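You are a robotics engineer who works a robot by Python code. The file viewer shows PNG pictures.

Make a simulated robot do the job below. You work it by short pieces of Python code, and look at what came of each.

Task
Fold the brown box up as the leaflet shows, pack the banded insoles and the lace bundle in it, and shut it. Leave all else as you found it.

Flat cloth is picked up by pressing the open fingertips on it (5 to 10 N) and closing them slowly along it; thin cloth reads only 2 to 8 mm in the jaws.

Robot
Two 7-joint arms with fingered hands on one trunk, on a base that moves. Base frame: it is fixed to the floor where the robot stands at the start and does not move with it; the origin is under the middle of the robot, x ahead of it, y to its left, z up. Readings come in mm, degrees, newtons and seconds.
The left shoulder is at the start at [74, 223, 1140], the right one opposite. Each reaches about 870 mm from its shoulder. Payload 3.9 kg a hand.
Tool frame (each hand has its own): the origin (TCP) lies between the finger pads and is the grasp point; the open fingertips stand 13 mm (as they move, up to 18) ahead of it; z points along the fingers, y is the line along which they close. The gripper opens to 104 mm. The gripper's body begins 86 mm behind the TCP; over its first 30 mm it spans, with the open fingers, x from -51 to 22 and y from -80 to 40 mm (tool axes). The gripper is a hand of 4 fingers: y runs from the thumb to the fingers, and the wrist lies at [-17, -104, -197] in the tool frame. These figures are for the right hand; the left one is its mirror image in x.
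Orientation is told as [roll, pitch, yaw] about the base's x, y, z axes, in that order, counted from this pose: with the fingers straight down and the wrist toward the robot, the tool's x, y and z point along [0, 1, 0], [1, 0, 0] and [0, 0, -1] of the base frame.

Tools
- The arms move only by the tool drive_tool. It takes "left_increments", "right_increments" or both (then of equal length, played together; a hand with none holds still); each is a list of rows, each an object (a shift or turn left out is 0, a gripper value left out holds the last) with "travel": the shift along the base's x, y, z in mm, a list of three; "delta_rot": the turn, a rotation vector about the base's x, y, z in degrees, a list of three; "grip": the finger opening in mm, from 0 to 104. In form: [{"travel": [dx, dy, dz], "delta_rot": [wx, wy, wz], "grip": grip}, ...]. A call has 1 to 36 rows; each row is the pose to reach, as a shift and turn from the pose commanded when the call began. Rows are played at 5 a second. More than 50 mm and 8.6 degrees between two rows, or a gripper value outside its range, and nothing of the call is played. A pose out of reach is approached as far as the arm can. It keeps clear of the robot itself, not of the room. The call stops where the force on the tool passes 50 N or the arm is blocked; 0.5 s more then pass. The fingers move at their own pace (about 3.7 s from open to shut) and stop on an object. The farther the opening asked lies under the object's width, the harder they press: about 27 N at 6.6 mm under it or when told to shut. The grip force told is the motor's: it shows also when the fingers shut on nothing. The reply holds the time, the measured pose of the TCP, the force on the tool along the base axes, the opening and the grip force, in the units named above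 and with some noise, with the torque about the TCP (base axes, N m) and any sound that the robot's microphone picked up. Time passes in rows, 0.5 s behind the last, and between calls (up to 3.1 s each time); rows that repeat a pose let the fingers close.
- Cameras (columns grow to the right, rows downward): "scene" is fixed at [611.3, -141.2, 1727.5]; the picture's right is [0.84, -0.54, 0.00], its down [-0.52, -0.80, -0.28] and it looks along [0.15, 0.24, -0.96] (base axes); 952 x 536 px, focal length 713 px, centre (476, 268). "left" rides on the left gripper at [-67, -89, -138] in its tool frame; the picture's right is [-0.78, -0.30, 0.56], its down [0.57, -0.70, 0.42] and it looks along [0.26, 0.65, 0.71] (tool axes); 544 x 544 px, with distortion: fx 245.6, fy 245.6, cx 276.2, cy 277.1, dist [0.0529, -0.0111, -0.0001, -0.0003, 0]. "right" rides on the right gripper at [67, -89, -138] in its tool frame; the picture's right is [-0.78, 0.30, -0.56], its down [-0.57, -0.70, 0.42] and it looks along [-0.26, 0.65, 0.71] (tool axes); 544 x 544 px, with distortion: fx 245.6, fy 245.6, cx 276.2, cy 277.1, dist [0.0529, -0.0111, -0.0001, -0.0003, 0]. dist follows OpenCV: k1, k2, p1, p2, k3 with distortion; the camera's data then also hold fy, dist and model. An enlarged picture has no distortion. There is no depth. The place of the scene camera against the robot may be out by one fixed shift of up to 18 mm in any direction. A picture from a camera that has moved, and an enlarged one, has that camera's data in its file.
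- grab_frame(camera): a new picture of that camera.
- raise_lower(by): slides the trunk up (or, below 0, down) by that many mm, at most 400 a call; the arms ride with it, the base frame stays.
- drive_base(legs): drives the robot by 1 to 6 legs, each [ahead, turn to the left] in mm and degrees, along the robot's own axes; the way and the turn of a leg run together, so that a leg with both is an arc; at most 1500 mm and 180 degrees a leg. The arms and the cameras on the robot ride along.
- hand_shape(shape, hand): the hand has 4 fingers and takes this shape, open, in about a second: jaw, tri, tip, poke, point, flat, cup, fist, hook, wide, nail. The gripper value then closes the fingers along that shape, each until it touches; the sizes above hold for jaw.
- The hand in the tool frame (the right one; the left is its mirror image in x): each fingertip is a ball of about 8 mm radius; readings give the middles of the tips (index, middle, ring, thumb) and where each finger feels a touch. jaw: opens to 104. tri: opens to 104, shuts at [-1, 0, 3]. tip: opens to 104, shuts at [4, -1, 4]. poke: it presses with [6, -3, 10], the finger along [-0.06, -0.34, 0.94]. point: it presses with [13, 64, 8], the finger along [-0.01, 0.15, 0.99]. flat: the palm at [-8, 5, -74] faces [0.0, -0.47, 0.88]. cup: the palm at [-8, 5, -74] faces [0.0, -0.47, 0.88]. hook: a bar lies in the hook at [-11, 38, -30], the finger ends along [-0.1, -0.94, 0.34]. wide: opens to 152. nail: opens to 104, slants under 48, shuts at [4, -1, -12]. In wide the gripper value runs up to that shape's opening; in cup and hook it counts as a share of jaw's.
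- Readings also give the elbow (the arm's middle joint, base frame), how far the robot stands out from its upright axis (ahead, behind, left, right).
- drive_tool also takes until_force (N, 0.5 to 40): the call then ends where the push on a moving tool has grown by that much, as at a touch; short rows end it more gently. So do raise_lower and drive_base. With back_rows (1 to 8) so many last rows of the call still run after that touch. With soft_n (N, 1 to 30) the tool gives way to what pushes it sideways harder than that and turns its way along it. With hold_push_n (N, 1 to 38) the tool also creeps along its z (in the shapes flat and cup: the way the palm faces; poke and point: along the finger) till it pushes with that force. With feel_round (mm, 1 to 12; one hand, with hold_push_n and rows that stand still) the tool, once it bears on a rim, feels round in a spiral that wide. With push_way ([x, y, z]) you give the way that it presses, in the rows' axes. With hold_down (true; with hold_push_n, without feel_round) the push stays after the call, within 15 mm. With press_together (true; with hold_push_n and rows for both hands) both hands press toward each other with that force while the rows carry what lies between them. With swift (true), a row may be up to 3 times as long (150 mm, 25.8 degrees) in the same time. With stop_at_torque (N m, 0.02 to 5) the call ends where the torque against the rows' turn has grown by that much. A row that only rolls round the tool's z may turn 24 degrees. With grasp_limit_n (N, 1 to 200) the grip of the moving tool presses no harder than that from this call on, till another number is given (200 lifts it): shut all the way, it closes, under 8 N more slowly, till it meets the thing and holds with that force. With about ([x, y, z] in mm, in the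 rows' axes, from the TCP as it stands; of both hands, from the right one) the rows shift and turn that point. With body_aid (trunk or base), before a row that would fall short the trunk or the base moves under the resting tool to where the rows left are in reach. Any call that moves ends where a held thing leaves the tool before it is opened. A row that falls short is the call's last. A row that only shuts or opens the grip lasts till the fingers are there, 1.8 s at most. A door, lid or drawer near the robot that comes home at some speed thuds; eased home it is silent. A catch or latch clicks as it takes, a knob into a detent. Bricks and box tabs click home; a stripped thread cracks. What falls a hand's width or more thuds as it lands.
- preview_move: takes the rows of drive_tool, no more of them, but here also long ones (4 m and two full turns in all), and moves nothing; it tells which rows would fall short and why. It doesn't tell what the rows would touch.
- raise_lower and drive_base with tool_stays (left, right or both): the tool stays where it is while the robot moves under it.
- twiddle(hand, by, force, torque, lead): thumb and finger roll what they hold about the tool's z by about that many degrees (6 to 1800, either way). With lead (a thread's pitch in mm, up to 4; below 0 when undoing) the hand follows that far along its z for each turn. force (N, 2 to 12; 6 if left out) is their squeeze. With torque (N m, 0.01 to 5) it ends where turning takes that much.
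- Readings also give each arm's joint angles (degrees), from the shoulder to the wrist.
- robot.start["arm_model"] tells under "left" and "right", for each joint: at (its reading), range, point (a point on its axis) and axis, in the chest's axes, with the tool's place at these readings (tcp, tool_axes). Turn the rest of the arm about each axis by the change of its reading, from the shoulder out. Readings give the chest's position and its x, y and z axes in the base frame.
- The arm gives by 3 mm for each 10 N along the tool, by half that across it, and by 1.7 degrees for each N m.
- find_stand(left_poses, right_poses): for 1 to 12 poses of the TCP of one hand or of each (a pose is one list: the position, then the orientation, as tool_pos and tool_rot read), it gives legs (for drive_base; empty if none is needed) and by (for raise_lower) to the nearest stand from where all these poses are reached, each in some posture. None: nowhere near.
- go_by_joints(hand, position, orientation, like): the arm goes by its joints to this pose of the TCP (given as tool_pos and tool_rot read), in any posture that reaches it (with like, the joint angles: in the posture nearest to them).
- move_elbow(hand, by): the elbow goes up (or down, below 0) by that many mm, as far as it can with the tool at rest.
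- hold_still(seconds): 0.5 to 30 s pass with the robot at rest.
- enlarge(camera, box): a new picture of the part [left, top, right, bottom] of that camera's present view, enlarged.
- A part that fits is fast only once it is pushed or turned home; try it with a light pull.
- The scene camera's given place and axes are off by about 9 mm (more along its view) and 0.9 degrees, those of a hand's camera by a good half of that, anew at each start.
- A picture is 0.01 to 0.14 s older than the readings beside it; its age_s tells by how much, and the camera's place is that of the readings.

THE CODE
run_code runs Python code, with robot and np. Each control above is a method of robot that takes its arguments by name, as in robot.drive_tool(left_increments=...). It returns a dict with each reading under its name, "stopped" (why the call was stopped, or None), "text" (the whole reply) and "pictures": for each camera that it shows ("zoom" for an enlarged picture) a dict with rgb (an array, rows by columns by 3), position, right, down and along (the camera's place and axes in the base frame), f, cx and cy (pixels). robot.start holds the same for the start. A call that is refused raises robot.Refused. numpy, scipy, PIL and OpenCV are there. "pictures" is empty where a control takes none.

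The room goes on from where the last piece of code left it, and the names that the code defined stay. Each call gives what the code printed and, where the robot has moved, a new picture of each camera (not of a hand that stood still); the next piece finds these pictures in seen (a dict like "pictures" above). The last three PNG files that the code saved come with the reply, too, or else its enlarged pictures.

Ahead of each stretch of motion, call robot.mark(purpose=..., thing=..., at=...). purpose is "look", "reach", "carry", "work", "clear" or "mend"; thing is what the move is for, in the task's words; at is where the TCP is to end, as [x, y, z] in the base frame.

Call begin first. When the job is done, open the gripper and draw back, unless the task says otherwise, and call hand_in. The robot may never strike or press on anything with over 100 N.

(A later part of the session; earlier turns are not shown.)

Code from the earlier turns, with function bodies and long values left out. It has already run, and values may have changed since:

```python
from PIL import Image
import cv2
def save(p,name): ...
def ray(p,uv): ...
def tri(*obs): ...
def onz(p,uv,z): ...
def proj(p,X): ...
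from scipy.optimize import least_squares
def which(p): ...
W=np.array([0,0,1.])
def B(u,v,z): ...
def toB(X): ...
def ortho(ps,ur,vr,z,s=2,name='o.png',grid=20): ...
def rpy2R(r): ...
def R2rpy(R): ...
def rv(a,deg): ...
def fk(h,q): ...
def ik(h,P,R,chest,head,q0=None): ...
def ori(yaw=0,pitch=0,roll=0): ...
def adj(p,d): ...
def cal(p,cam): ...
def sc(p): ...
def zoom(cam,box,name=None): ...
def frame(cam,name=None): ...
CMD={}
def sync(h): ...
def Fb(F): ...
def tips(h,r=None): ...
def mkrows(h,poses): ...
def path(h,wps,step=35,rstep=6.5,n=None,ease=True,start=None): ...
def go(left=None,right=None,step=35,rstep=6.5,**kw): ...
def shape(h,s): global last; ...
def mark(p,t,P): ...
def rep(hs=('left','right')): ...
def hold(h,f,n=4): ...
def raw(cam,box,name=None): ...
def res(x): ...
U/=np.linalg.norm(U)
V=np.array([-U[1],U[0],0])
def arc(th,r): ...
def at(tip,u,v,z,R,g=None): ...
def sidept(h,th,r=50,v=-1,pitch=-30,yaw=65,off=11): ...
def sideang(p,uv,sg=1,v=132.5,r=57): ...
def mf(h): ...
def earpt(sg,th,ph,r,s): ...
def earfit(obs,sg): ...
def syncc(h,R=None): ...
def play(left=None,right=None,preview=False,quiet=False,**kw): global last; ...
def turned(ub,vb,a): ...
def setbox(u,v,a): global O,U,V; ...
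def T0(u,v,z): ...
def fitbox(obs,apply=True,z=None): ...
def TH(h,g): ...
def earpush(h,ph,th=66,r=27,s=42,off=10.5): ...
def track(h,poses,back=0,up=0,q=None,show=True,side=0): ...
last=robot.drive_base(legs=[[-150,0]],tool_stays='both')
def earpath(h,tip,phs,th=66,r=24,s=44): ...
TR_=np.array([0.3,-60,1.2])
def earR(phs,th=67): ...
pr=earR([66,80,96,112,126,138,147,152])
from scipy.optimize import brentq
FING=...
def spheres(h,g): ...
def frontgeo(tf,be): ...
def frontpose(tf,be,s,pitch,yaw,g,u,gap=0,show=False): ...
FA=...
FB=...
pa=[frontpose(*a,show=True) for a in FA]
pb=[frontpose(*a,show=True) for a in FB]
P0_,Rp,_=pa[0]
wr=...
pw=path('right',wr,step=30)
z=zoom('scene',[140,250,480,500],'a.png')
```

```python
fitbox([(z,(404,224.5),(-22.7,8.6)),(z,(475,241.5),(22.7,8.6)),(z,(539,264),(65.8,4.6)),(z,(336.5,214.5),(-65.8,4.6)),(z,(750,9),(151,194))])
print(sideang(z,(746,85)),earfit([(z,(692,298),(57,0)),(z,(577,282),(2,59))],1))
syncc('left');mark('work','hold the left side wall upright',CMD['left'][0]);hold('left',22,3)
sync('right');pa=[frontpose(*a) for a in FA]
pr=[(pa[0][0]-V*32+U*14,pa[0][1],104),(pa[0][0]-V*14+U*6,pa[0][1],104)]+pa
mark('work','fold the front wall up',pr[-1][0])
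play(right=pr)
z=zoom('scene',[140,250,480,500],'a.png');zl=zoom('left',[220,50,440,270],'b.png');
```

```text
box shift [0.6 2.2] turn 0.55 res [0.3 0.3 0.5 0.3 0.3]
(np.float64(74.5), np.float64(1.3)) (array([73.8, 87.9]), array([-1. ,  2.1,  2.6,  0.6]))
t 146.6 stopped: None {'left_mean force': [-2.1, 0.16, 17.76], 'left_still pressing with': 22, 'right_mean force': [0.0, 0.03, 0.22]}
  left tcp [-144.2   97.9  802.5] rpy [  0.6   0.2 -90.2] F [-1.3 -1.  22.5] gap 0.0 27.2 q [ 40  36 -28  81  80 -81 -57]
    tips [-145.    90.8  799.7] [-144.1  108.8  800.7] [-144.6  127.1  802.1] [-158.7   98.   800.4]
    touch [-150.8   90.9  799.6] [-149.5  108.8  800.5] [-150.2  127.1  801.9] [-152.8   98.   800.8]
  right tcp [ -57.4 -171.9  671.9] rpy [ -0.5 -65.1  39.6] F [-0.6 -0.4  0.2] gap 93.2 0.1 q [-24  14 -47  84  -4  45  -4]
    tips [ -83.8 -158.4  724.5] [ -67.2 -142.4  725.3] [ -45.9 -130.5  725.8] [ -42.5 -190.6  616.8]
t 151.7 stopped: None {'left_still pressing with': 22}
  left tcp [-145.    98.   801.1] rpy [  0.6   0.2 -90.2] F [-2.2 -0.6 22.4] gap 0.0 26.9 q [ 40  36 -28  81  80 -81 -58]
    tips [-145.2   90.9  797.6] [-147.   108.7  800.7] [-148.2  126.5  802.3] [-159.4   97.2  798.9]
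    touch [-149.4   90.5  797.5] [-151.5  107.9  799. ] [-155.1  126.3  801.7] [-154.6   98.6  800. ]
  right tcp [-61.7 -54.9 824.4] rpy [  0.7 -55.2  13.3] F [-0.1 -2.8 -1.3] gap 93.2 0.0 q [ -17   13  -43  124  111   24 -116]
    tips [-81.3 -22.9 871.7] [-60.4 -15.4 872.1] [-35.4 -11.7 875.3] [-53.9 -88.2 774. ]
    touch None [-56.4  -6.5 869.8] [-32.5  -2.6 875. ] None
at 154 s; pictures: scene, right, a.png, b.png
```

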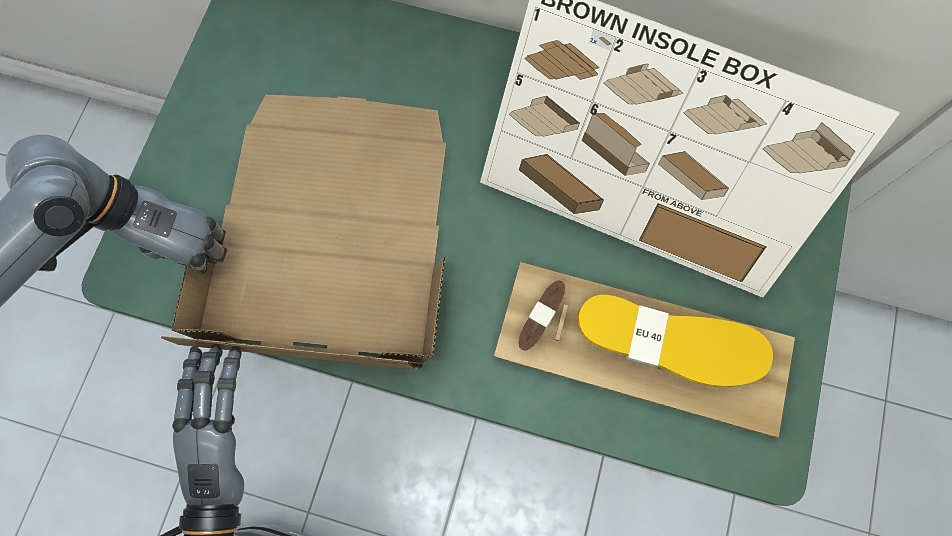

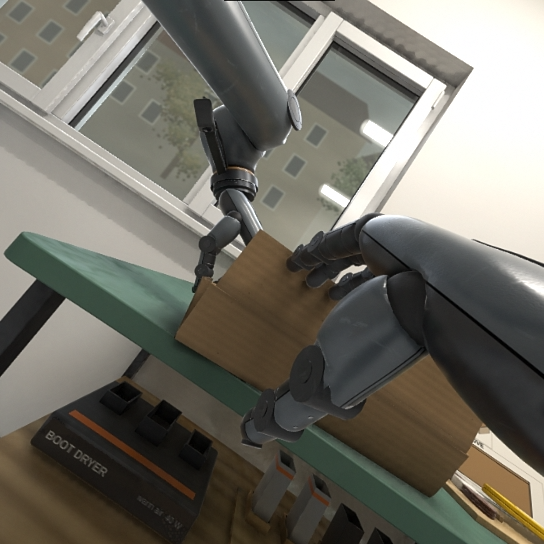

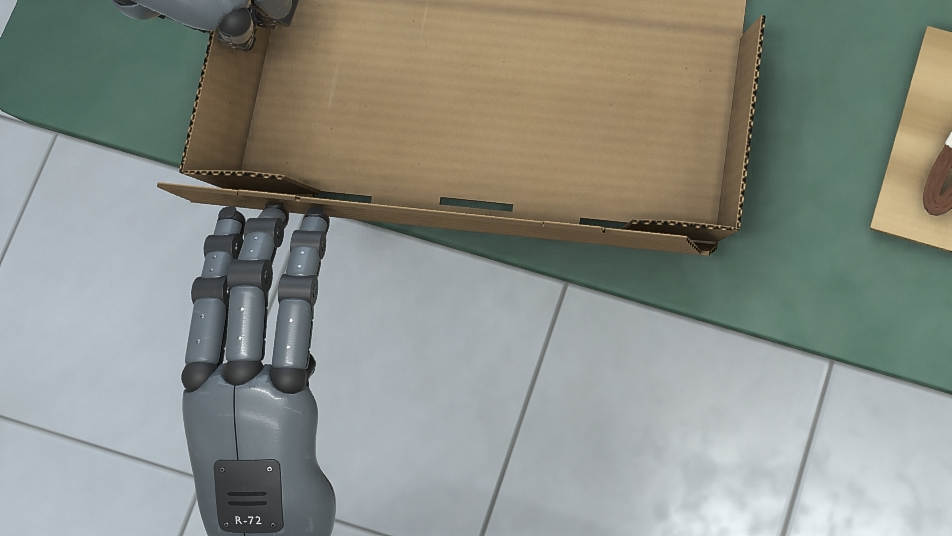

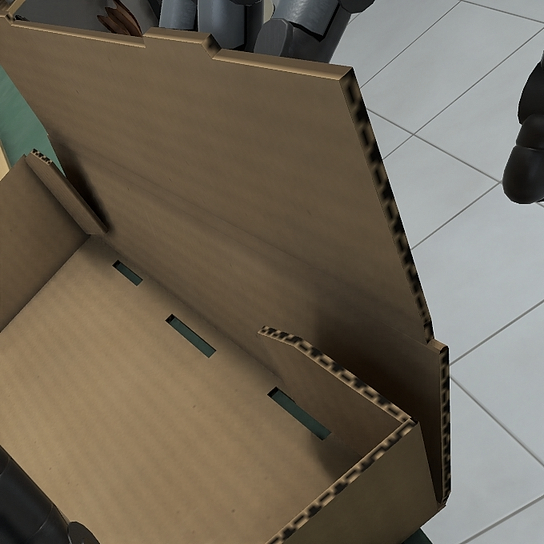

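```python
fs=frame('scene')
fitbox([(z,(440.5,201),(-22.7,8.6)),(z,(512.5,208),(22.7,8.6)),(z,(371,200),(-65.8,4.6)),(fs,(438.5,225.5),(151,194)),(fs,(445.5,143),(146.5,322)),(fs,(246,124),(-146.5,322))])
rep()
def frontpt(tf,be,u,which):
    h0,h1,h2,e,n,e0,n0=frontgeo(tf,be);X=(h1+1.5*e0) if which=='o' else h2+56.8*e;return B(u,X[1],X[2])
def frontfit(obs,x0=(80,20)):
    s=least_squares(lambda x:np.concatenate([proj(p,frontpt(x[0],x[1],u,w))[0]-uv for p,uv,u,w in obs]),x0);return s.x,s.fun
fr=frame('right')
print(frontfit([(zl,(443,345),-152,'o'),(zl,(348,72),-145,'i'),(z,(158,184),-145,'i'),(z,(688,238),145,'i'),(fr,(260,230),-145,'i'),(fr,(204,277),-152,'o')]))
print(earfit([(z,(181,172),(57,0)),(zl,(413,421),(57,0)),(zl,(261,329),(45,59))],-1))
print(earfit([(z,(739,229),(57,0)),(z,(634,221),(45,59))],1))
print('table edge',toB(T0(-150,-132.5,759)),toB(T0(200,-132.5,759)),'chest',toB(last['chest position']))
```

```text
box shift [18.2 22.5] turn 7.72 res [0.2 0.1 0.1 0.4 0.4 0.3]
t 151.7 stopped: None {'left_still pressing with': 22}
  left tcp [-151.6   96.7  801.1] rpy [  0.6   0.2 -97.9] F [-2.3 -0.3 22.4] gap 0.0 26.9 q [ 40  36 -28  81  80 -81 -58]
    tips [-152.7   89.7  797.6] [-152.1  107.6  800.7] [-150.9  125.4  802.3] [-165.9   97.8  798.9]
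    touch [-156.9   89.9  797.5] [-156.7  107.5  799. ] [-157.8  126.2  801.7] [-161.    98.7  800. ]
  right tcp [-89.5 -66.  824.4] rpy [  0.7 -55.2   5.6] F [-0.4 -2.8 -1.3] gap 93.2 0.0 q [ -17   13  -43  124  111   24 -116]
    tips [-104.7  -31.6  871.7] [-83.  -27.  872.1] [-57.7 -26.7 875.3] [ -86.3 -100.   774. ]
    touch None [-77.8 -18.7 869.8] [-53.6 -18.  875. ] None
(array([78. ,  9.4]), array([ 0.7,  1.7,  0.8,  2.1,  0.9,  2. , -1.5,  1. ,  1.4,  0.1,  9.9,  5.8]))
(array([81.5, 94.9]), array([  2.9,   3.3,   9.8, -10.1,   7.7,   7.1]))
(array([74.1, 89.2]), array([-1.2,  2.3,  0.9,  0.1]))
table edge [-188.9   12.8  759. ] [155.5 -49.3 759. ] chest [-119.7 -534.1 1138.8]
at 157 s; pictures: none, as the robot has not moved
```

```python
syncc('left');Pl,Rl=CMD['left'];c=B(-159,98,800)
mark('work','hold the left side wall upright',Pl+U*6)
play([(c+rv(W,7.5*f)@(Pl-c)+U*6*f,rv(W,7.5*f)@Rl,None) for f in (.25,.55,.85,1,1)],hold_push_n=25,hold_down=True)
z=zoom('scene',[140,200,480,450],'a.png');zl=zoom('left',[220,50,460,290],'b.png');
```

```text
t 160.5 stopped: None {'left_still pressing with': 25}
  left tcp [-143.9   97.2  803.1] rpy [  0.6   0.5 -90.7] F [-2.  -1.6 24.6] gap 0.0 27.4 q [ 38  36 -28  84  76 -77 -49]
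    tips [-144.8   89.9  799.4] [-143.9  107.8  801.9] [-143.9  126.8  803.3] [-158.1   97.   801.2]
    touch [-149.6   90.5  800.3] [-150.3  108.6  800.7] [-149.5  126.4  803.5] [-153.1   96.9  801.1]
  right tcp [-90.  -66.1 824.4] rpy [  0.6 -55.4   5.6] F [-0.1 -2.1 -0.5] gap 92.2 0.0 q [ -17   12  -43  123  111   24 -116]
    tips [-105.1  -31.9  871.8] [-82.3 -29.4 871.4] [-58.8 -29.  873.6] [-86.5 -99.7 775.1]
    touch None None [-54.7 -20.  872.5] None
at 163 s; pictures: scene, left, a.png, b.png
```

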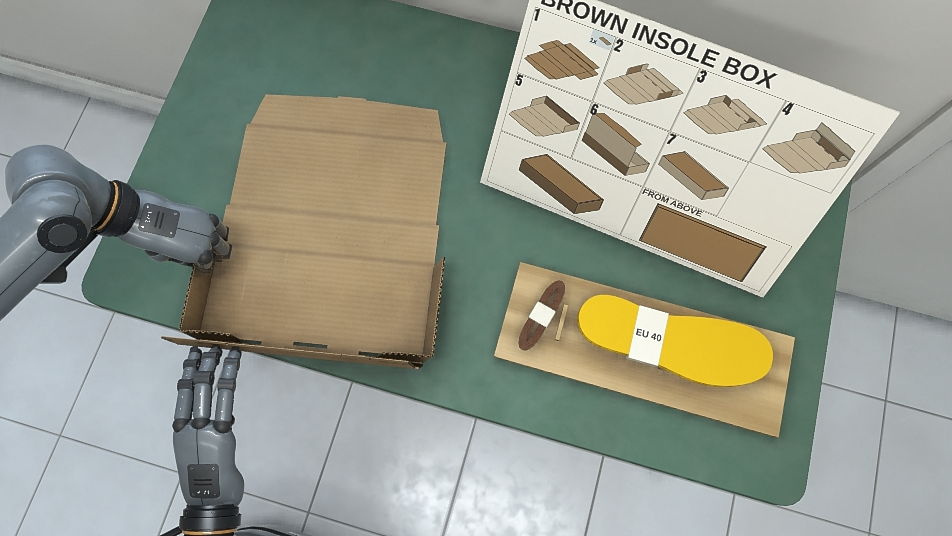

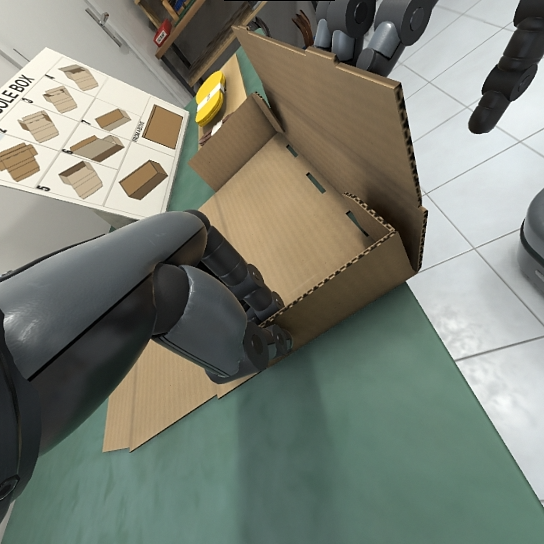

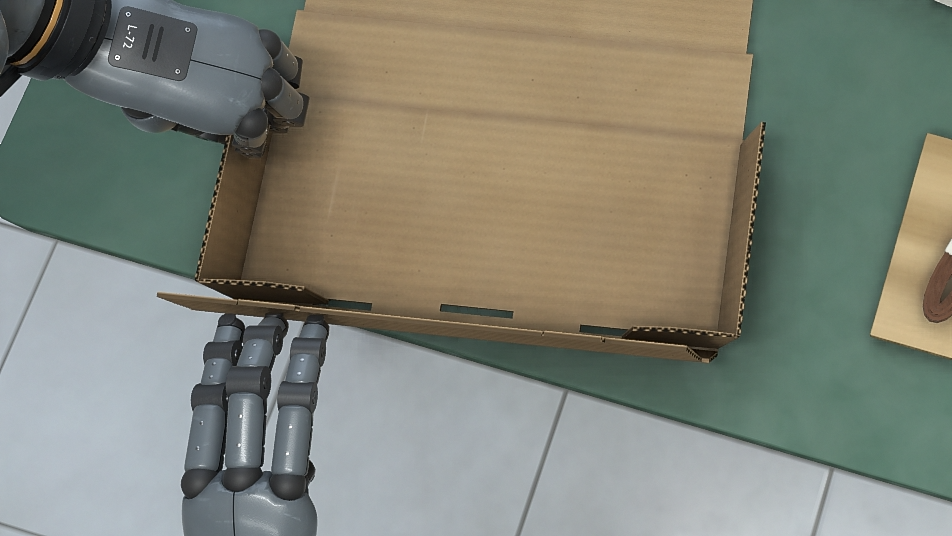

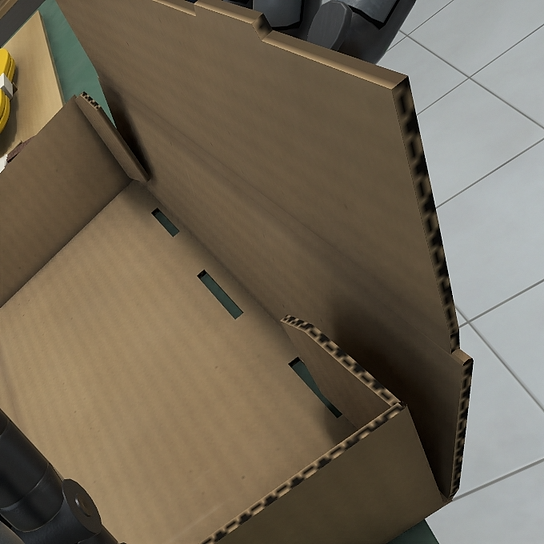

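```python
print(earfit([(z,(197,279),(57,0)),(zl,(404,404),(57,0)),(zl,(284,319),(45,59))],-1))
sync('right')
FB=[(79,10,46,-55,3,104,-90),(81,10,46,-55,0,104,-100),(85,10,46,-55,-3,102,-106),(90,12,46,-54,-4,98,-108),(90,24,46,-52,-4,93,-108),(90,37,46,-49,-4,88,-108),(90,48,46,-47,-3,84,-108)]
FC=[(90,62,46,-43,-2,80,-108),(90,76,46,-39,-1,75,-108),(90,90,45,-35,0,69,-107),(90,105,45,-28,0,58,-104),(90,120,45,-20,0,48,-100),(90,140,44,-12,0,36,-98),(90,160,42,-5,0,24,-96),(90,180,40,0,0,10,-96)]
pb=[frontpose(*a,show=True) for a in FB];pc=[frontpose(*a,show=True) for a in FC]
play(right=pb+pc,preview=True);_=track('right',pb[::2]+pc[1::2])
mark('work','fold the inner front wall over',pb[-1][0])
play(right=pb)
z=zoom('scene',[140,200,480,450],'a.png');zl=zoom('left',[220,50,460,290],'b.png');
```

```text
(array([90.4, 94.8]), array([ 1.3,  4.8,  7. , -4.8,  4.2,  4.7]))
79 10 tcp [-99.  -62.7 822.8] tips s [45.8 46.  48.3] off [13.1 10.5 12.5] thumb [-97.3 -96.3 773. ] r,off [30.2 90.7]
81 10 tcp [-111.   -58.4  823.5] tips s [45.7 46.  48.2] off [11.9 10.5 13.8] thumb [-111.   -92.   773.8] r,off [27.1 87.3]
85 10 tcp [-118.9  -49.5  825.4] tips s [45.7 46.  47.9] off [10.6 10.5 15.2] thumb [-120.7  -82.5  776.4] r,off [22.7 79.3]
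90 12 tcp [-121.5  -37.8  828.3] tips s [45.9 46.  47.3] off [10.5 10.8 16.1] thumb [-123.8  -70.3  781.5] r,off [20.8 68.8]
90 24 tcp [-121.5  -27.3  830.7] tips s [46.  46.  46.3] off [10.5 10.9 16.2] thumb [-123.8  -59.9  786.9] r,off [26.2 58.4]
90 37 tcp [-121.6  -16.8  831.2] tips s [46.1 46.  45.3] off [10.5 10.8 16.1] thumb [-123.9  -50.   791. ] r,off [30.3 48.5]
90 48 tcp [-120.9   -8.3  829.2] tips s [46.  46.  44.8] off [10.5 10.5 15.3] thumb [-122.7  -41.5  791.5] r,off [30.8 40. ]
90 62 tcp [-120.3   -0.1  825.1] tips s [45.7 46.  44.3] off [10.7 10.5 14.7] thumb [-121.5  -34.4  791.1] r,off [30.4 32.9]
90 76 tcp [-119.7    6.6  819.4] tips s [45.4 46.  43.9] off [10.8 10.5 14.2] thumb [-120.3  -28.   789.4] r,off [28.7 26.5]
90 90 tcp [-118.    10.6  812.5] tips s [44.1 45.  42.7] off [10.7 10.5 13.8] thumb [-118.   -23.5  786.6] r,off [25.9 22. ]
90 105 tcp [-115.    14.9  807.2] tips s [44.2 45.  42.3] off [10.5 10.5 13.4] thumb [-115.   -17.3  788. ] r,off [27.3 15.8]
90 120 tcp [-111.    16.5  801.4] tips s [44.3 45.  41.9] off [10.5 10.6 13.1] thumb [-111.   -13.4  788.3] r,off [27.6 11.9]
90 140 tcp [-109.    14.3  792.6] tips s [43.5 44.  40.5] off [10.5 10.6 12.5] thumb [-109.   -11.3  784.8] r,off [24.1  9.8]
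90 160 tcp [-107.     8.5  786.4] tips s [41.7 42.  38.1] off [10.5 10.7 11.7] thumb [-107.   -11.9  782. ] r,off [21.3 10.4]
90 180 tcp [-107.     2.1  782.9] tips s [39.9 40.  36. ] off [10.5 10.6 10.6] thumb [-107.   -11.8  780.1] r,off [19.4 10.3]
preview: ["right hand would fall short: row 14, 15 (row 14: the arm would meet the robot's body; short by 7.0 mm and 6.0 degrees; another posture of the arm reaches the last pose; with body_aid the robot looks for a place from which the rows are in reach)"]
   [ -17    8  -45  121  106   27 -115] 0.0 elbow [ 118. -580.  857.] wrist [ -71. -282.  850.]
   [ -16    1  -49  116   97   35 -112] 0.0 elbow [  83. -564.  855.] wrist [-114. -271.  853.]
   [ -13   -2  -46  114  106   36 -121] 0.0 elbow [  72. -543.  853.] wrist [-120. -247.  869.]
   [  -7   -2  -42  113  121   39 -131] 0.0 elbow [  78. -516.  850.] wrist [-115. -224.  887.]
   [  -1   -1  -38  111  138   44 -141] 0.0 elbow [  92. -483.  850.] wrist [-106. -199.  906.]
   [   5   -2  -34  107  153   54 -151] 0.0 elbow [  94. -452.  854.] wrist [ -98. -170.  932.]
   [  10   -8  -26  102  162   68 -162] 0.0 elbow [  69. -422.  864.] wrist [ -92. -129.  963.]
   [  12  -16  -20   98  162   77 -170] 0.0 elbow [  37. -410.  874.] wrist [ -90. -102.  979.]
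t 167.6 stopped: None {'left_still pressing with': 25}
  left tcp [-144.2   97.1  803.1] rpy [  0.5   0.3 -90.8] F [-2.9  0.5 24.4] gap 0.0 27.4 q [ 38  36 -28  84  76 -77 -50]
    tips [-145.1   89.8  799.4] [-144.1  107.7  801.9] [-144.1  126.7  803.3] [-158.4   96.9  801.2]
    touch [-150.2   89.7  800.1] [-150.5  107.9  801.4] [-150.1  125.4  803.2] [-152.9   96.6  801.9]
  right tcp [-121.3  -11.3  830.6] rpy [ -0.1 -47.4  -2.4] F [ 0.5 -4.9  1.6] gap 78.7 0.0 q [   0    5  -47  113  122   46 -124]
    tips [-131.4   20.8  857.7] [-109.3   21.8  861.1] [-86.1  21.3 867.5] [-122.1  -30.3  802.6]
    touch [-134.7   29.9  855.8] None None None
at 168 s; pictures: scene, right, a.png, b.png
```

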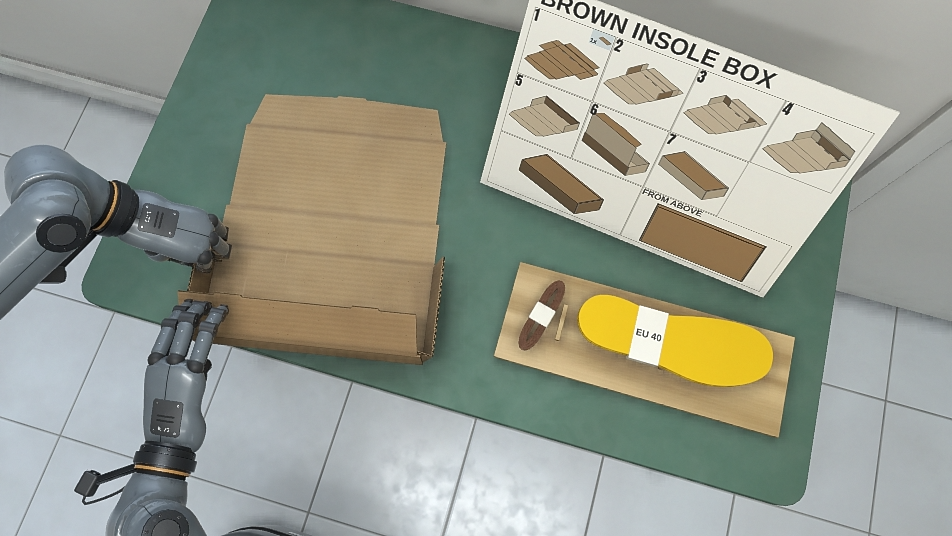

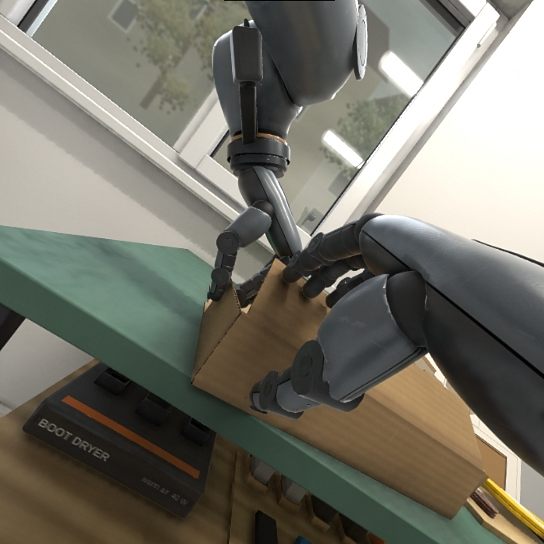

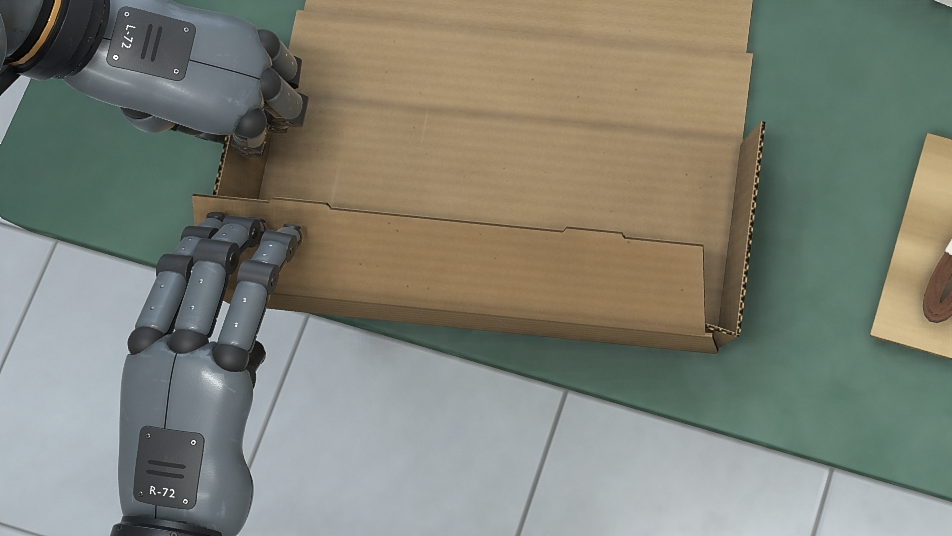

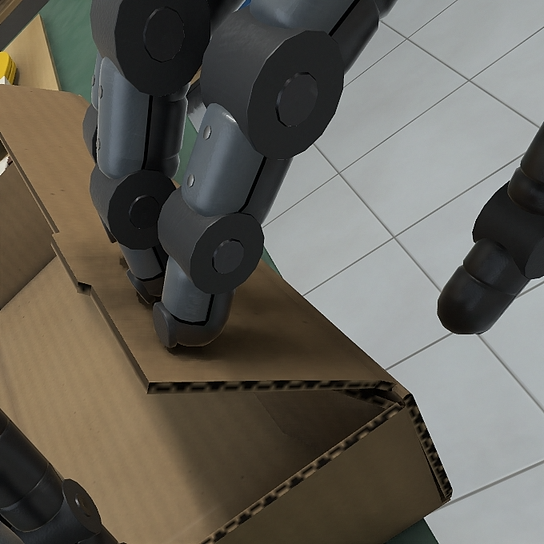

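```python
print(frontfit([(zl,(408,398),-152,'o'),(zl,(149,387),-145,'i'),(z,(193,195),-145,'i'),(z,(703,245),145,'i')],(88,50)),last['right_fingertips'])
FC=[(90,56,46,-45,-2,82,-108),(90,68,46,-42,0,78,-107),(90,80,46,-38,2,74,-105),(90,93,46,-34,3,70,-103),(90,106,45,-30,4,65,-101),(90,114,45,-27,4,62,-100)]
FD=[(90,125,45,-23,4,52,-97),(90,140,44,-18,4,40,-94),(90,160,42,-14,3,26,-91),(90,180,40,-12,2,10,-90)]
pc=[frontpose(*a,show=True) for a in FC];pd=[frontpose(*a,show=True) for a in FD]
play(right=pc+pd,preview=True)
mark('work','fold the inner front wall over',pc[-1][0])
play(right=pc)
z=zoom('scene',[140,200,480,450],'a.png');zl=zoom('left',[200,60,440,300],'b.png');zl2=zoom('left',[215,75,325,185],'c.png');
```

```text
(array([93.3, 40. ]), array([-1.3,  2.9,  5.3,  0.9,  0.3, -1.2, -0.8, -0.8])) [[11.5, 41.4, 4.9], [-10.6, 45.2, 4.1], [-33.8, 50.2, 0.1], [0.0, -33.5, 5.0]]
90 56 tcp [-120.3   -3.5  826.8] tips s [45.7 46.  44.6] off [10.7 10.5 14.9] thumb [-121.5  -37.3  791. ] r,off [30.3 35.8]
90 68 tcp [-118.     3.   822.4] tips s [45.  46.  44.6] off [10.9 10.5 14.3] thumb [-118.   -31.1  789.6] r,off [28.9 29.6]
90 80 tcp [-114.7    7.6  817.3] tips s [44.3 46.  44.9] off [10.9 10.5 13.9] thumb [-113.5  -27.1  788.1] r,off [27.4 25.6]
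90 93 tcp [-112.    10.9  810.4] tips s [43.9 46.  44.8] off [10.6 10.5 13.8] thumb [-110.2  -24.   784.8] r,off [24.1 22.5]
90 106 tcp [-109.4   11.8  803.8] tips s [42.7 45.  43.6] off [10.5 10.9 14.1] thumb [-107.   -22.6  781.9] r,off [21.2 21.1]
90 114 tcp [-108.4   11.9  799.9] tips s [42.8 45.  43.3] off [10.5 11.2 14.3] thumb [-106.   -22.3  780.4] r,off [19.7 20.8]
90 125 tcp [-105.7   13.7  795.7] tips s [43.1 45.  42.8] off [10.5 11.5 14.5] thumb [-103.5  -17.2  780.3] r,off [19.6 15.7]
90 140 tcp [-103.    12.9  790. ] tips s [42.6 44.  41.2] off [10.5 11.8 14.4] thumb [-101.2  -13.6  779. ] r,off [18.3 12.1]
90 160 tcp [-100.9    7.8  783.3] tips s [41.4 42.  38.4] off [10.5 11.7 13.1] thumb [-99.8 -12.6 775.6] r,off [14.9 11.1]
90 180 tcp [-100.5    1.8  780.1] tips s [39.9 40.  36.1] off [10.5 11.3 11.1] thumb [-100.1  -11.2  774.5] r,off [13.8  9.7]
preview: ["right hand would fall short: row 9, 10 (row 9: the arm would meet the robot's body; short by 10.0 mm and 6.0 degrees; another posture of the arm reaches the last pose; with body_aid the robot looks for a place from which the rows are in reach)"]
t 169.5 stopped: None {'left_still pressing with': 25}
  left tcp [-143.7   96.9  803.2] rpy [  0.6   0.3 -90.8] F [-0.4  2.7 23.5] gap 0.0 27.4 q [ 38  36 -28  84  76 -77 -50]
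    tips [-144.6   89.7  799.5] [-143.6  107.6  802. ] [-143.7  126.5  803.4] [-157.9   96.8  801.3]
    touch [-149.6   89.7  800.4] [-149.3  107.9  800.8] [-149.3  125.8  802.9] [-152.4   96.9  801.7]
  right tcp [-111.3   11.3  809.3] rpy [  0.2 -28.2   4.7] F [-2.1 -4.6 14. ] gap 63.0 0.0 q [  17   13  -41  109  163   58 -139]
    tips [-124.9   46.   824.8] [-103.2   50.1  825.3] [-82.3  47.9 827.4] [-108.7  -23.6  788.1]
    touch [-123.7   46.4  818.5] [-104.9   52.7  817.5] None None
at 169 s; pictures: scene, right, a.png, b.png, c.png
```

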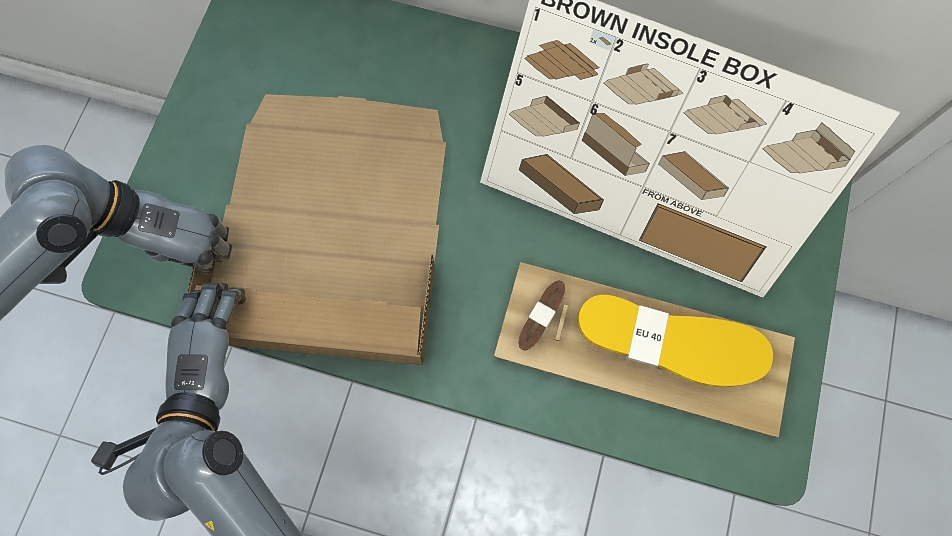

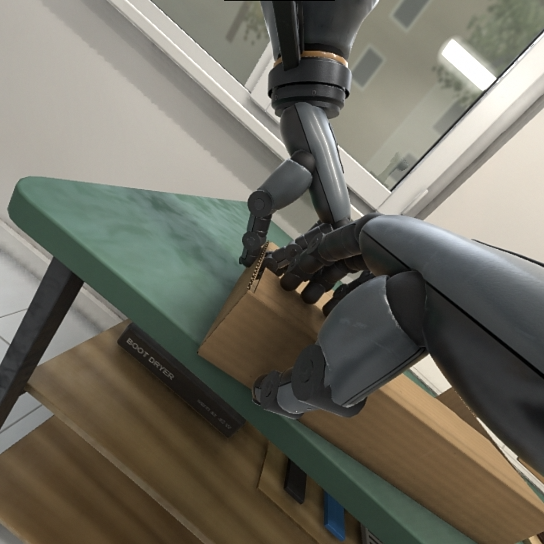

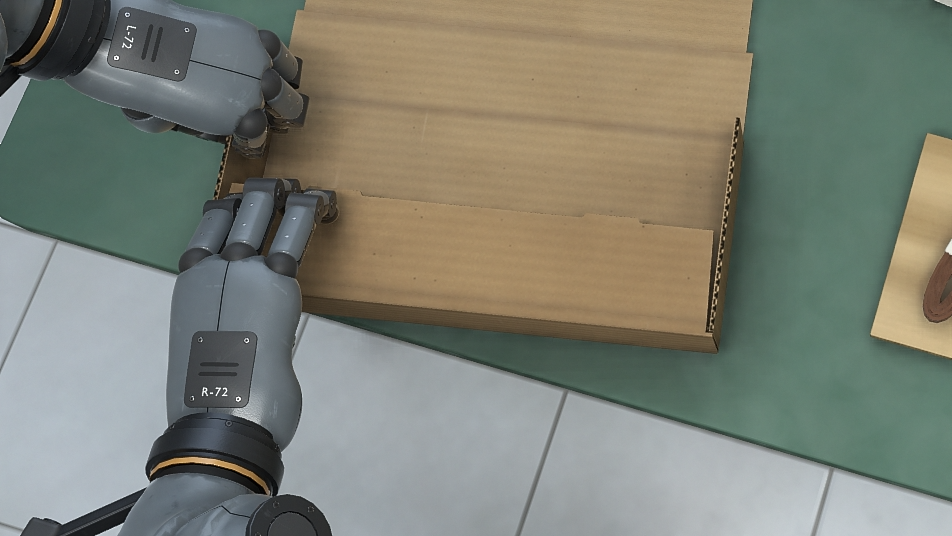

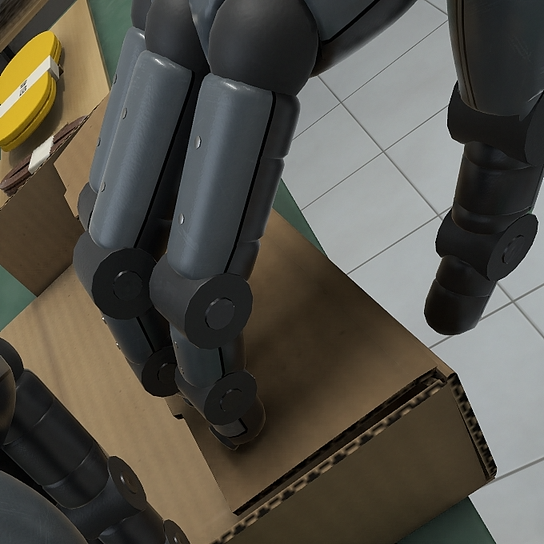

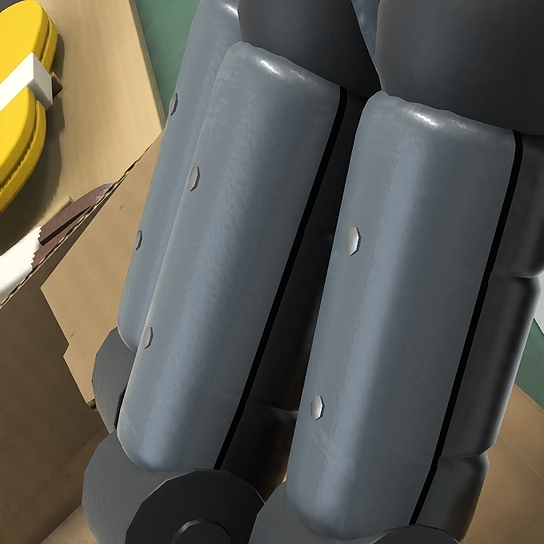

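```python
z1=zoom('scene',[365,290,465,375],'a.png');zl1=zoom('left',[290,190,430,310],'b.png');zr=zoom('right',[185,225,345,385],'c.png')
print(frontfit([(zl,(453,374),-152,'o'),(zl,(236,516),-145,'i'),(z,(713,230),145,'i'),(z,(715,335),152,'o')],(90,95)),sideang(z,(738,119)))
print(last['right_ft_torque'])
```

```text
(array([92.8, 92.5]), array([-0.1,  4.4,  2.6, -4. , -0.8,  0.4, -3.9, -2.9])) (np.float64(89.5), np.float64(0.7))
[0.47, -0.47, 0.07]
at 169 s; pictures: a.png, b.png, c.png
```

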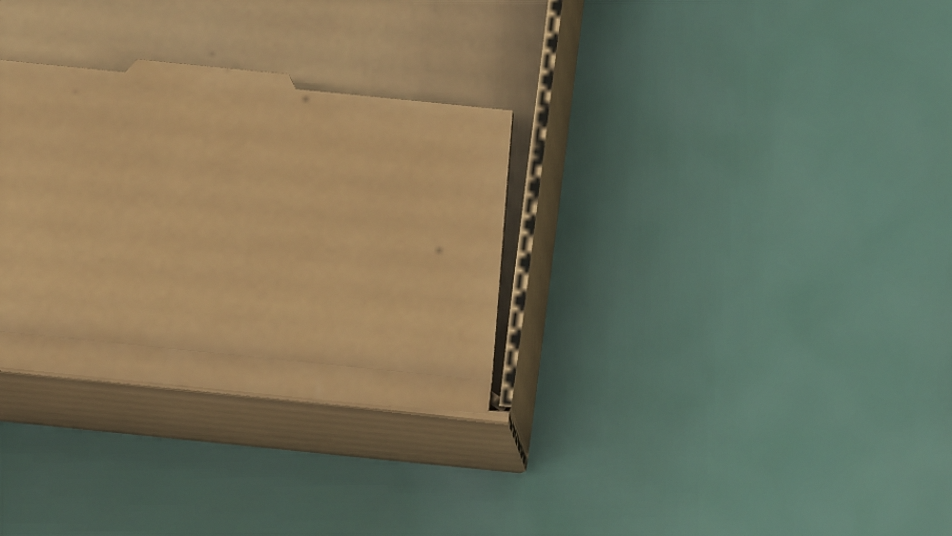

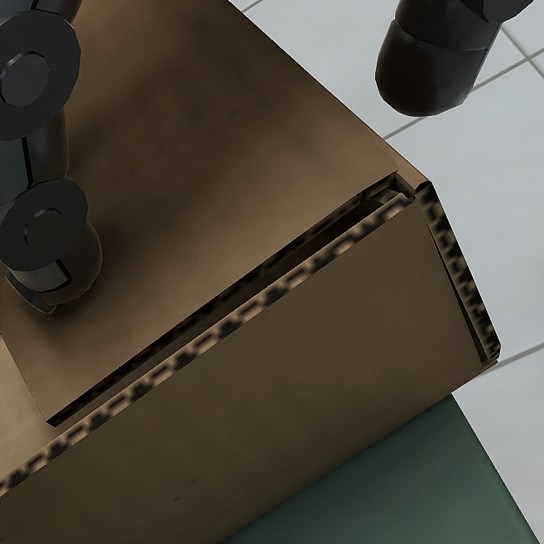

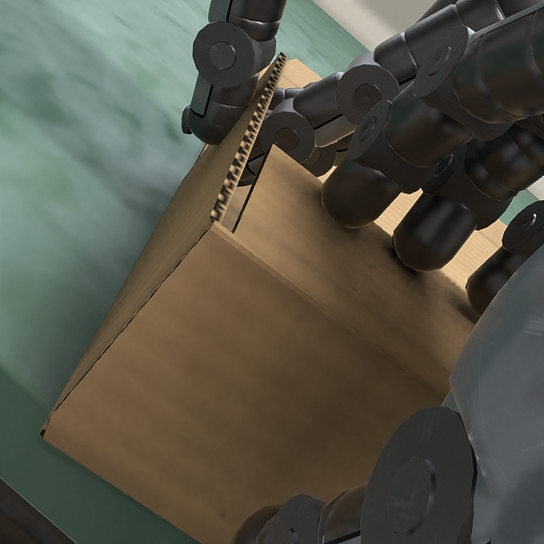

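```python
def crop(p,box,s,name,gain=1):
    a=np.asarray(p['rgb']).astype(float)[box[1]:box[3],box[0]:box[2]];a=np.clip(a*gain,0,255).astype(np.uint8)
    Image.fromarray(cv2.resize(a,None,fx=s,fy=s,interpolation=cv2.INTER_CUBIC)).save(name)
crop(z1,(440,330,560,450),7,'a.png',1.6);crop(zl1,(320,130,470,280),5,'b.png',2)
for ph in (90,110,130): print(ph,[(proj(z1,earpt(1,90,ph,54.5,s))[0]-[440,330])*7 for s in (0,4,8)])
```

```text
90 [array([464.3, 632.8]), array([324.6, 618.8]), array([184.9, 604.8])]
110 [array([464.3, 632.8]), array([338.9, 572.1]), array([213.6, 511.4])]
130 [array([464.3, 632.8]), array([368.3, 532.7]), array([272.4, 432.7])]
at 169 s; pictures: a.png, b.png
```

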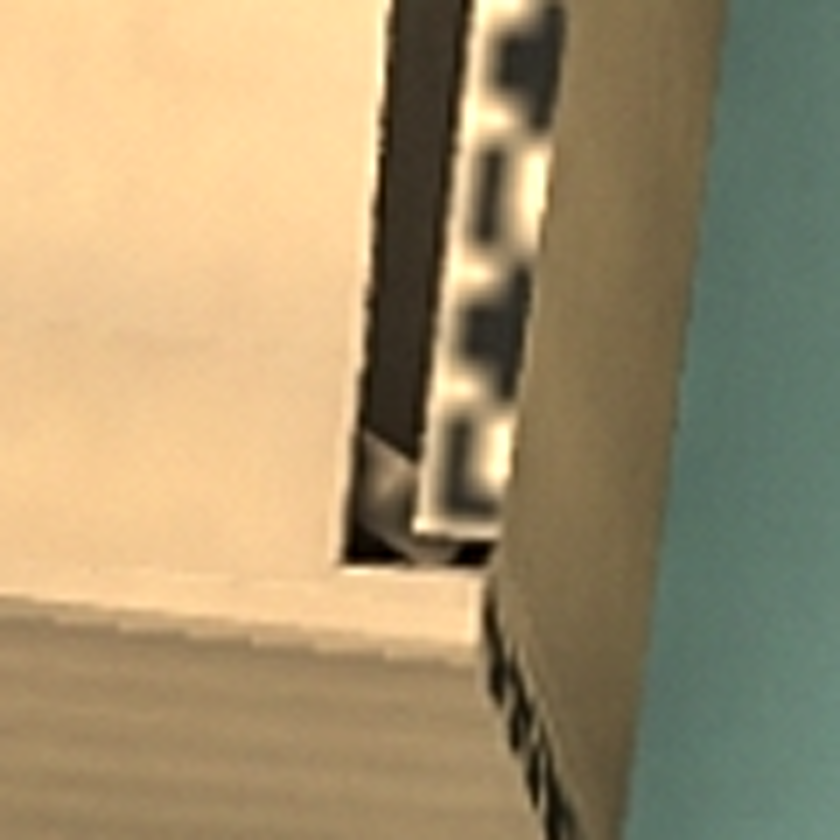

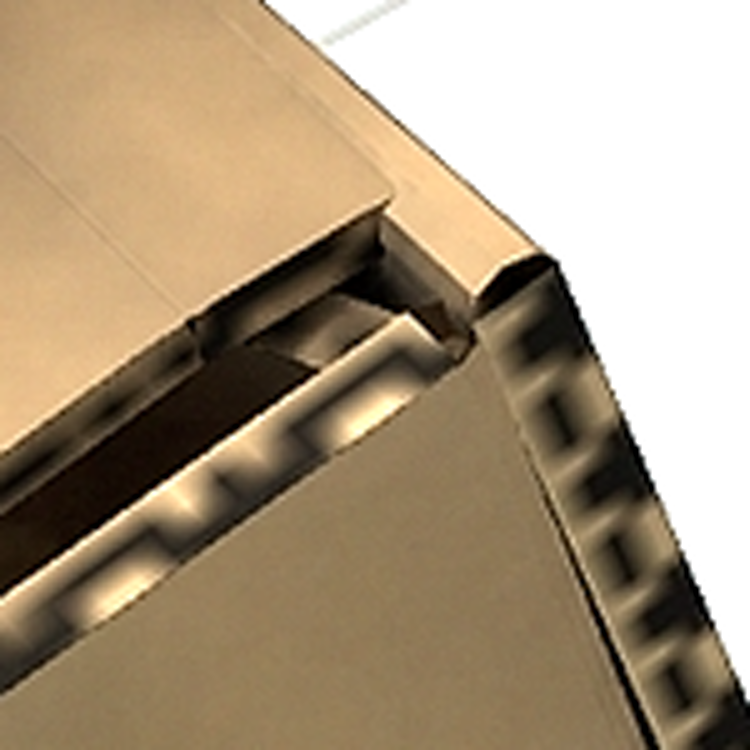

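```python
Pr,Rr=CMD['right']
mark('mend','inner front wall of the brown box',Pr+W*12-V*8)
play(right=[(Pr+W*a-V*b,Rr,None) for a,b in ((3,4),(7,7),(12,8))])
z1=zoom('scene',[365,290,465,375]);zl1=zoom('left',[290,190,430,310],'b.png');crop(z1,(440,330,560,450),6,'a.png',1.6);crop(zl1,(320,130,470,280),5,'c.png',2)
```

```text
t 170.6 stopped: None {'left_still pressing with': 25}
  left tcp [-143.7   97.2  803.1] rpy [  0.5   0.3 -90.8] F [-1.7 -0.4 25.7] gap 0.0 27.0 q [ 38  36 -28  84  76 -77 -49]
    tips [-144.7   89.9  799.4] [-143.7  107.8  801.9] [-143.7  126.8  803.3] [-157.9   97.   801.2]
    touch [-149.8   90.6  799.8] [-149.3  108.6  800.7] [-149.6  125.5  803.3] [-152.3   97.1  800.7]
  right tcp [-108.9    5.3  813.8] rpy [  0.  -27.1   4.5] F [-1.2  1.5  4.3] gap 61.6 0.1 q [  16   13  -40  111  164   60 -141]
    tips [-121.3   40.6  827.7] [-101.1   41.7  827.2] [-79.7  42.1 831.3] [-106.1  -29.   791.9]
    touch None [-101.9   45.3  819.5] None None
at 171 s; pictures: scene, right, b.png, a.png, c.png
```

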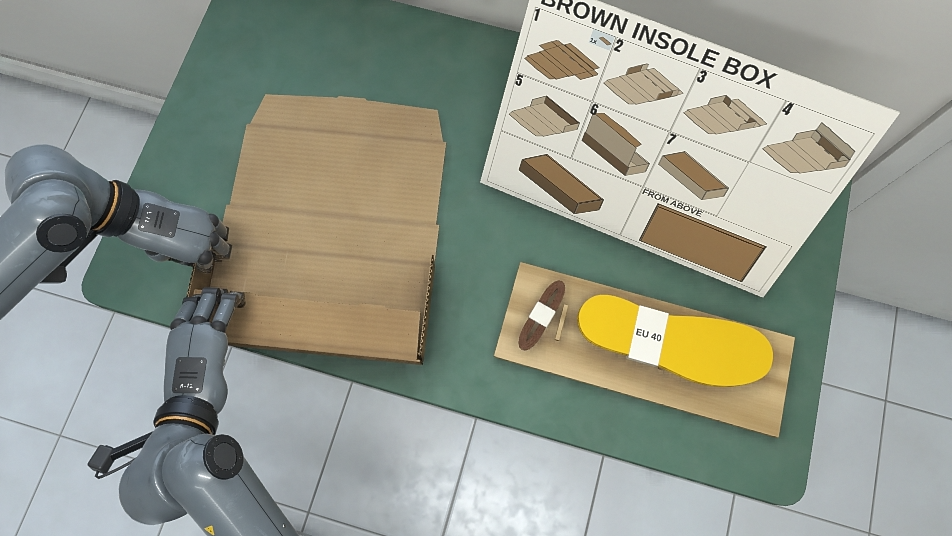

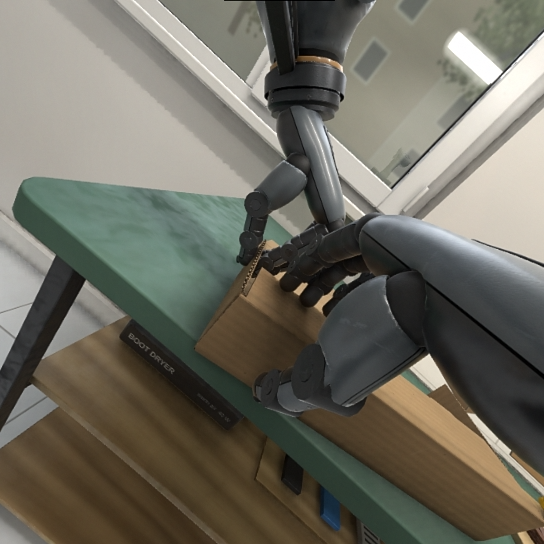

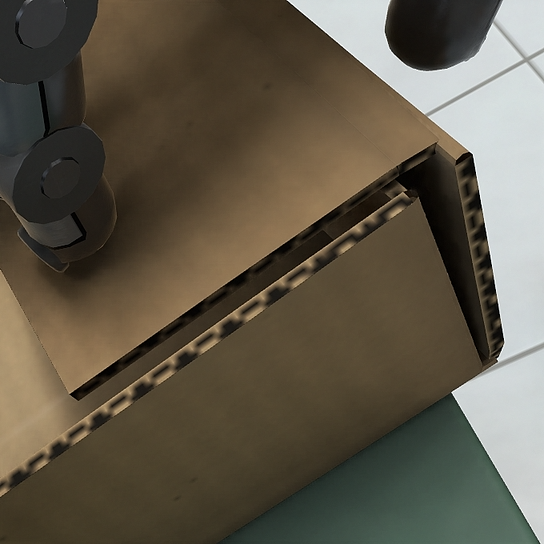

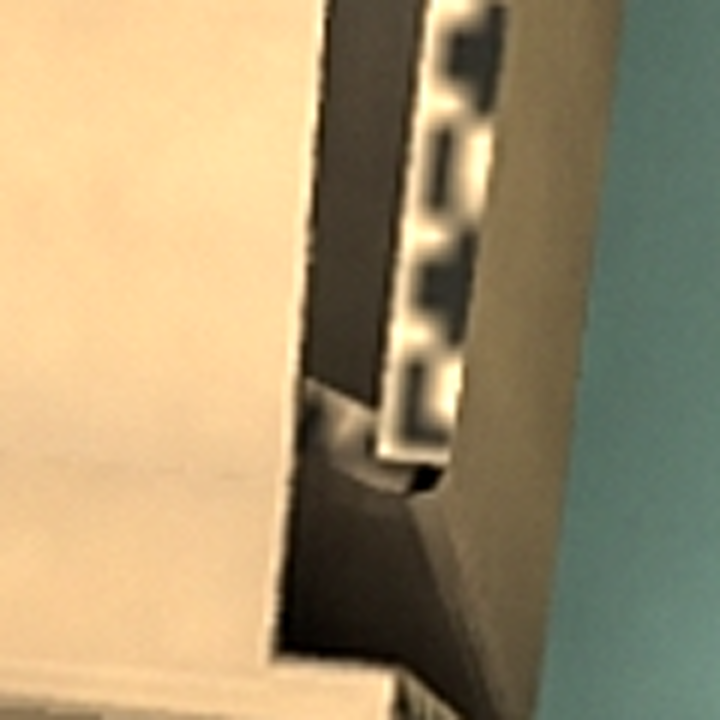

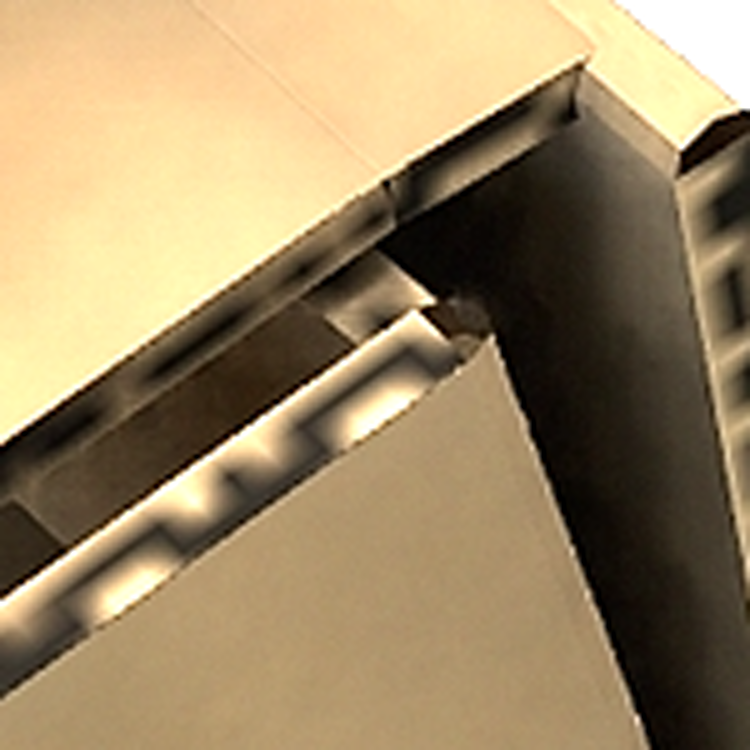

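```python
print(last['right_fingertips'],toB(CMD['right'][0]))
MIDg=np.array([-11,39,4.]);THg=np.array([0,-40.5,2.])
def two(fv,fz,tv,u=-101,yaw=4,g=None,M=None,T=None):
    M=MIDg if M is None else M;T=THg if T is None else T
    p=brentq(lambda p:(ori(yaw,p)@(M-T))@V-(fv-tv),-85,-1.5)
    return at(M,u,fv,fz,ori(yaw,p),g)
def fin(a,comp,s=49,h1=(-5.5,818.2)):
    a=np.radians(a);o=9.5-comp;return h1[0]+s*np.cos(a)-o*np.sin(a),h1[1]+s*np.sin(a)+o*np.cos(a)
print(toB(CMD['right'][0]+CMD['right'][1]@MIDg),fin(0,5))
pr=[two(*fin(a,c),tv) for a,c,tv in ((1,5,-22),(3,4.8,-15),(13,4,-13),(23,3,-12.3),(33,2.2,-11.8),(41,1.5,-11.5))]
for P,R,g in pr: print(toB(P),R2rpy(R),toB(P+R@THg))
play(right=pr,preview=True)
mark('mend','right ear of the brown box',pr[-1][0])
play(right=pr)
z1=zoom('scene',[365,290,465,375],'c.png');zl1=zoom('left',[290,170,430,310],'b.png');crop(z1,(440,330,560,450),6,'a.png',1.6)
```

```text
[[9.7, 38.5, 4.1], [-10.6, 37.9, 4.3], [-31.9, 38.6, 0.1], [-0.1, -40.6, 3.8]] [-107.9    5.3  809.5]
[-99.5  42.6 823.7] (np.float64(43.5), np.float64(822.7))
[-109.6    9.1  803.4] [  0.  -36.9  55.1] [-107.5  -22.   777.5]
[-109.9   12.1  800.7] [  0.  -45.1  55.1] [-108.   -15.   770.6]
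[-110.    11.8  807.6] [ -0.  -49.3  55.1] [-108.3  -13.   775.6]
[-110.1   10.   814.3] [  0.  -53.7  55.1] [-108.6  -12.3  780.5]
[-110.3    7.3  819.7] [  0.  -58.9  55.1] [-109.   -11.8  784. ]
[-110.5    4.6  823.2] [  0.  -63.7  55.1] [-109.4  -11.5  786. ]
preview: ['every row is in reach']
Traceback (most recent call last):
  File "code74", line 15, in <module>
    play(right=pr)
    ~~~~^^^^^^^^^^
  File "code42", line 17, in play
    last=robot.drive_tool(**args,**kw)
Refused: row 1 steps farther than a row can; nothing moved
at 171 s; pictures: scene
```

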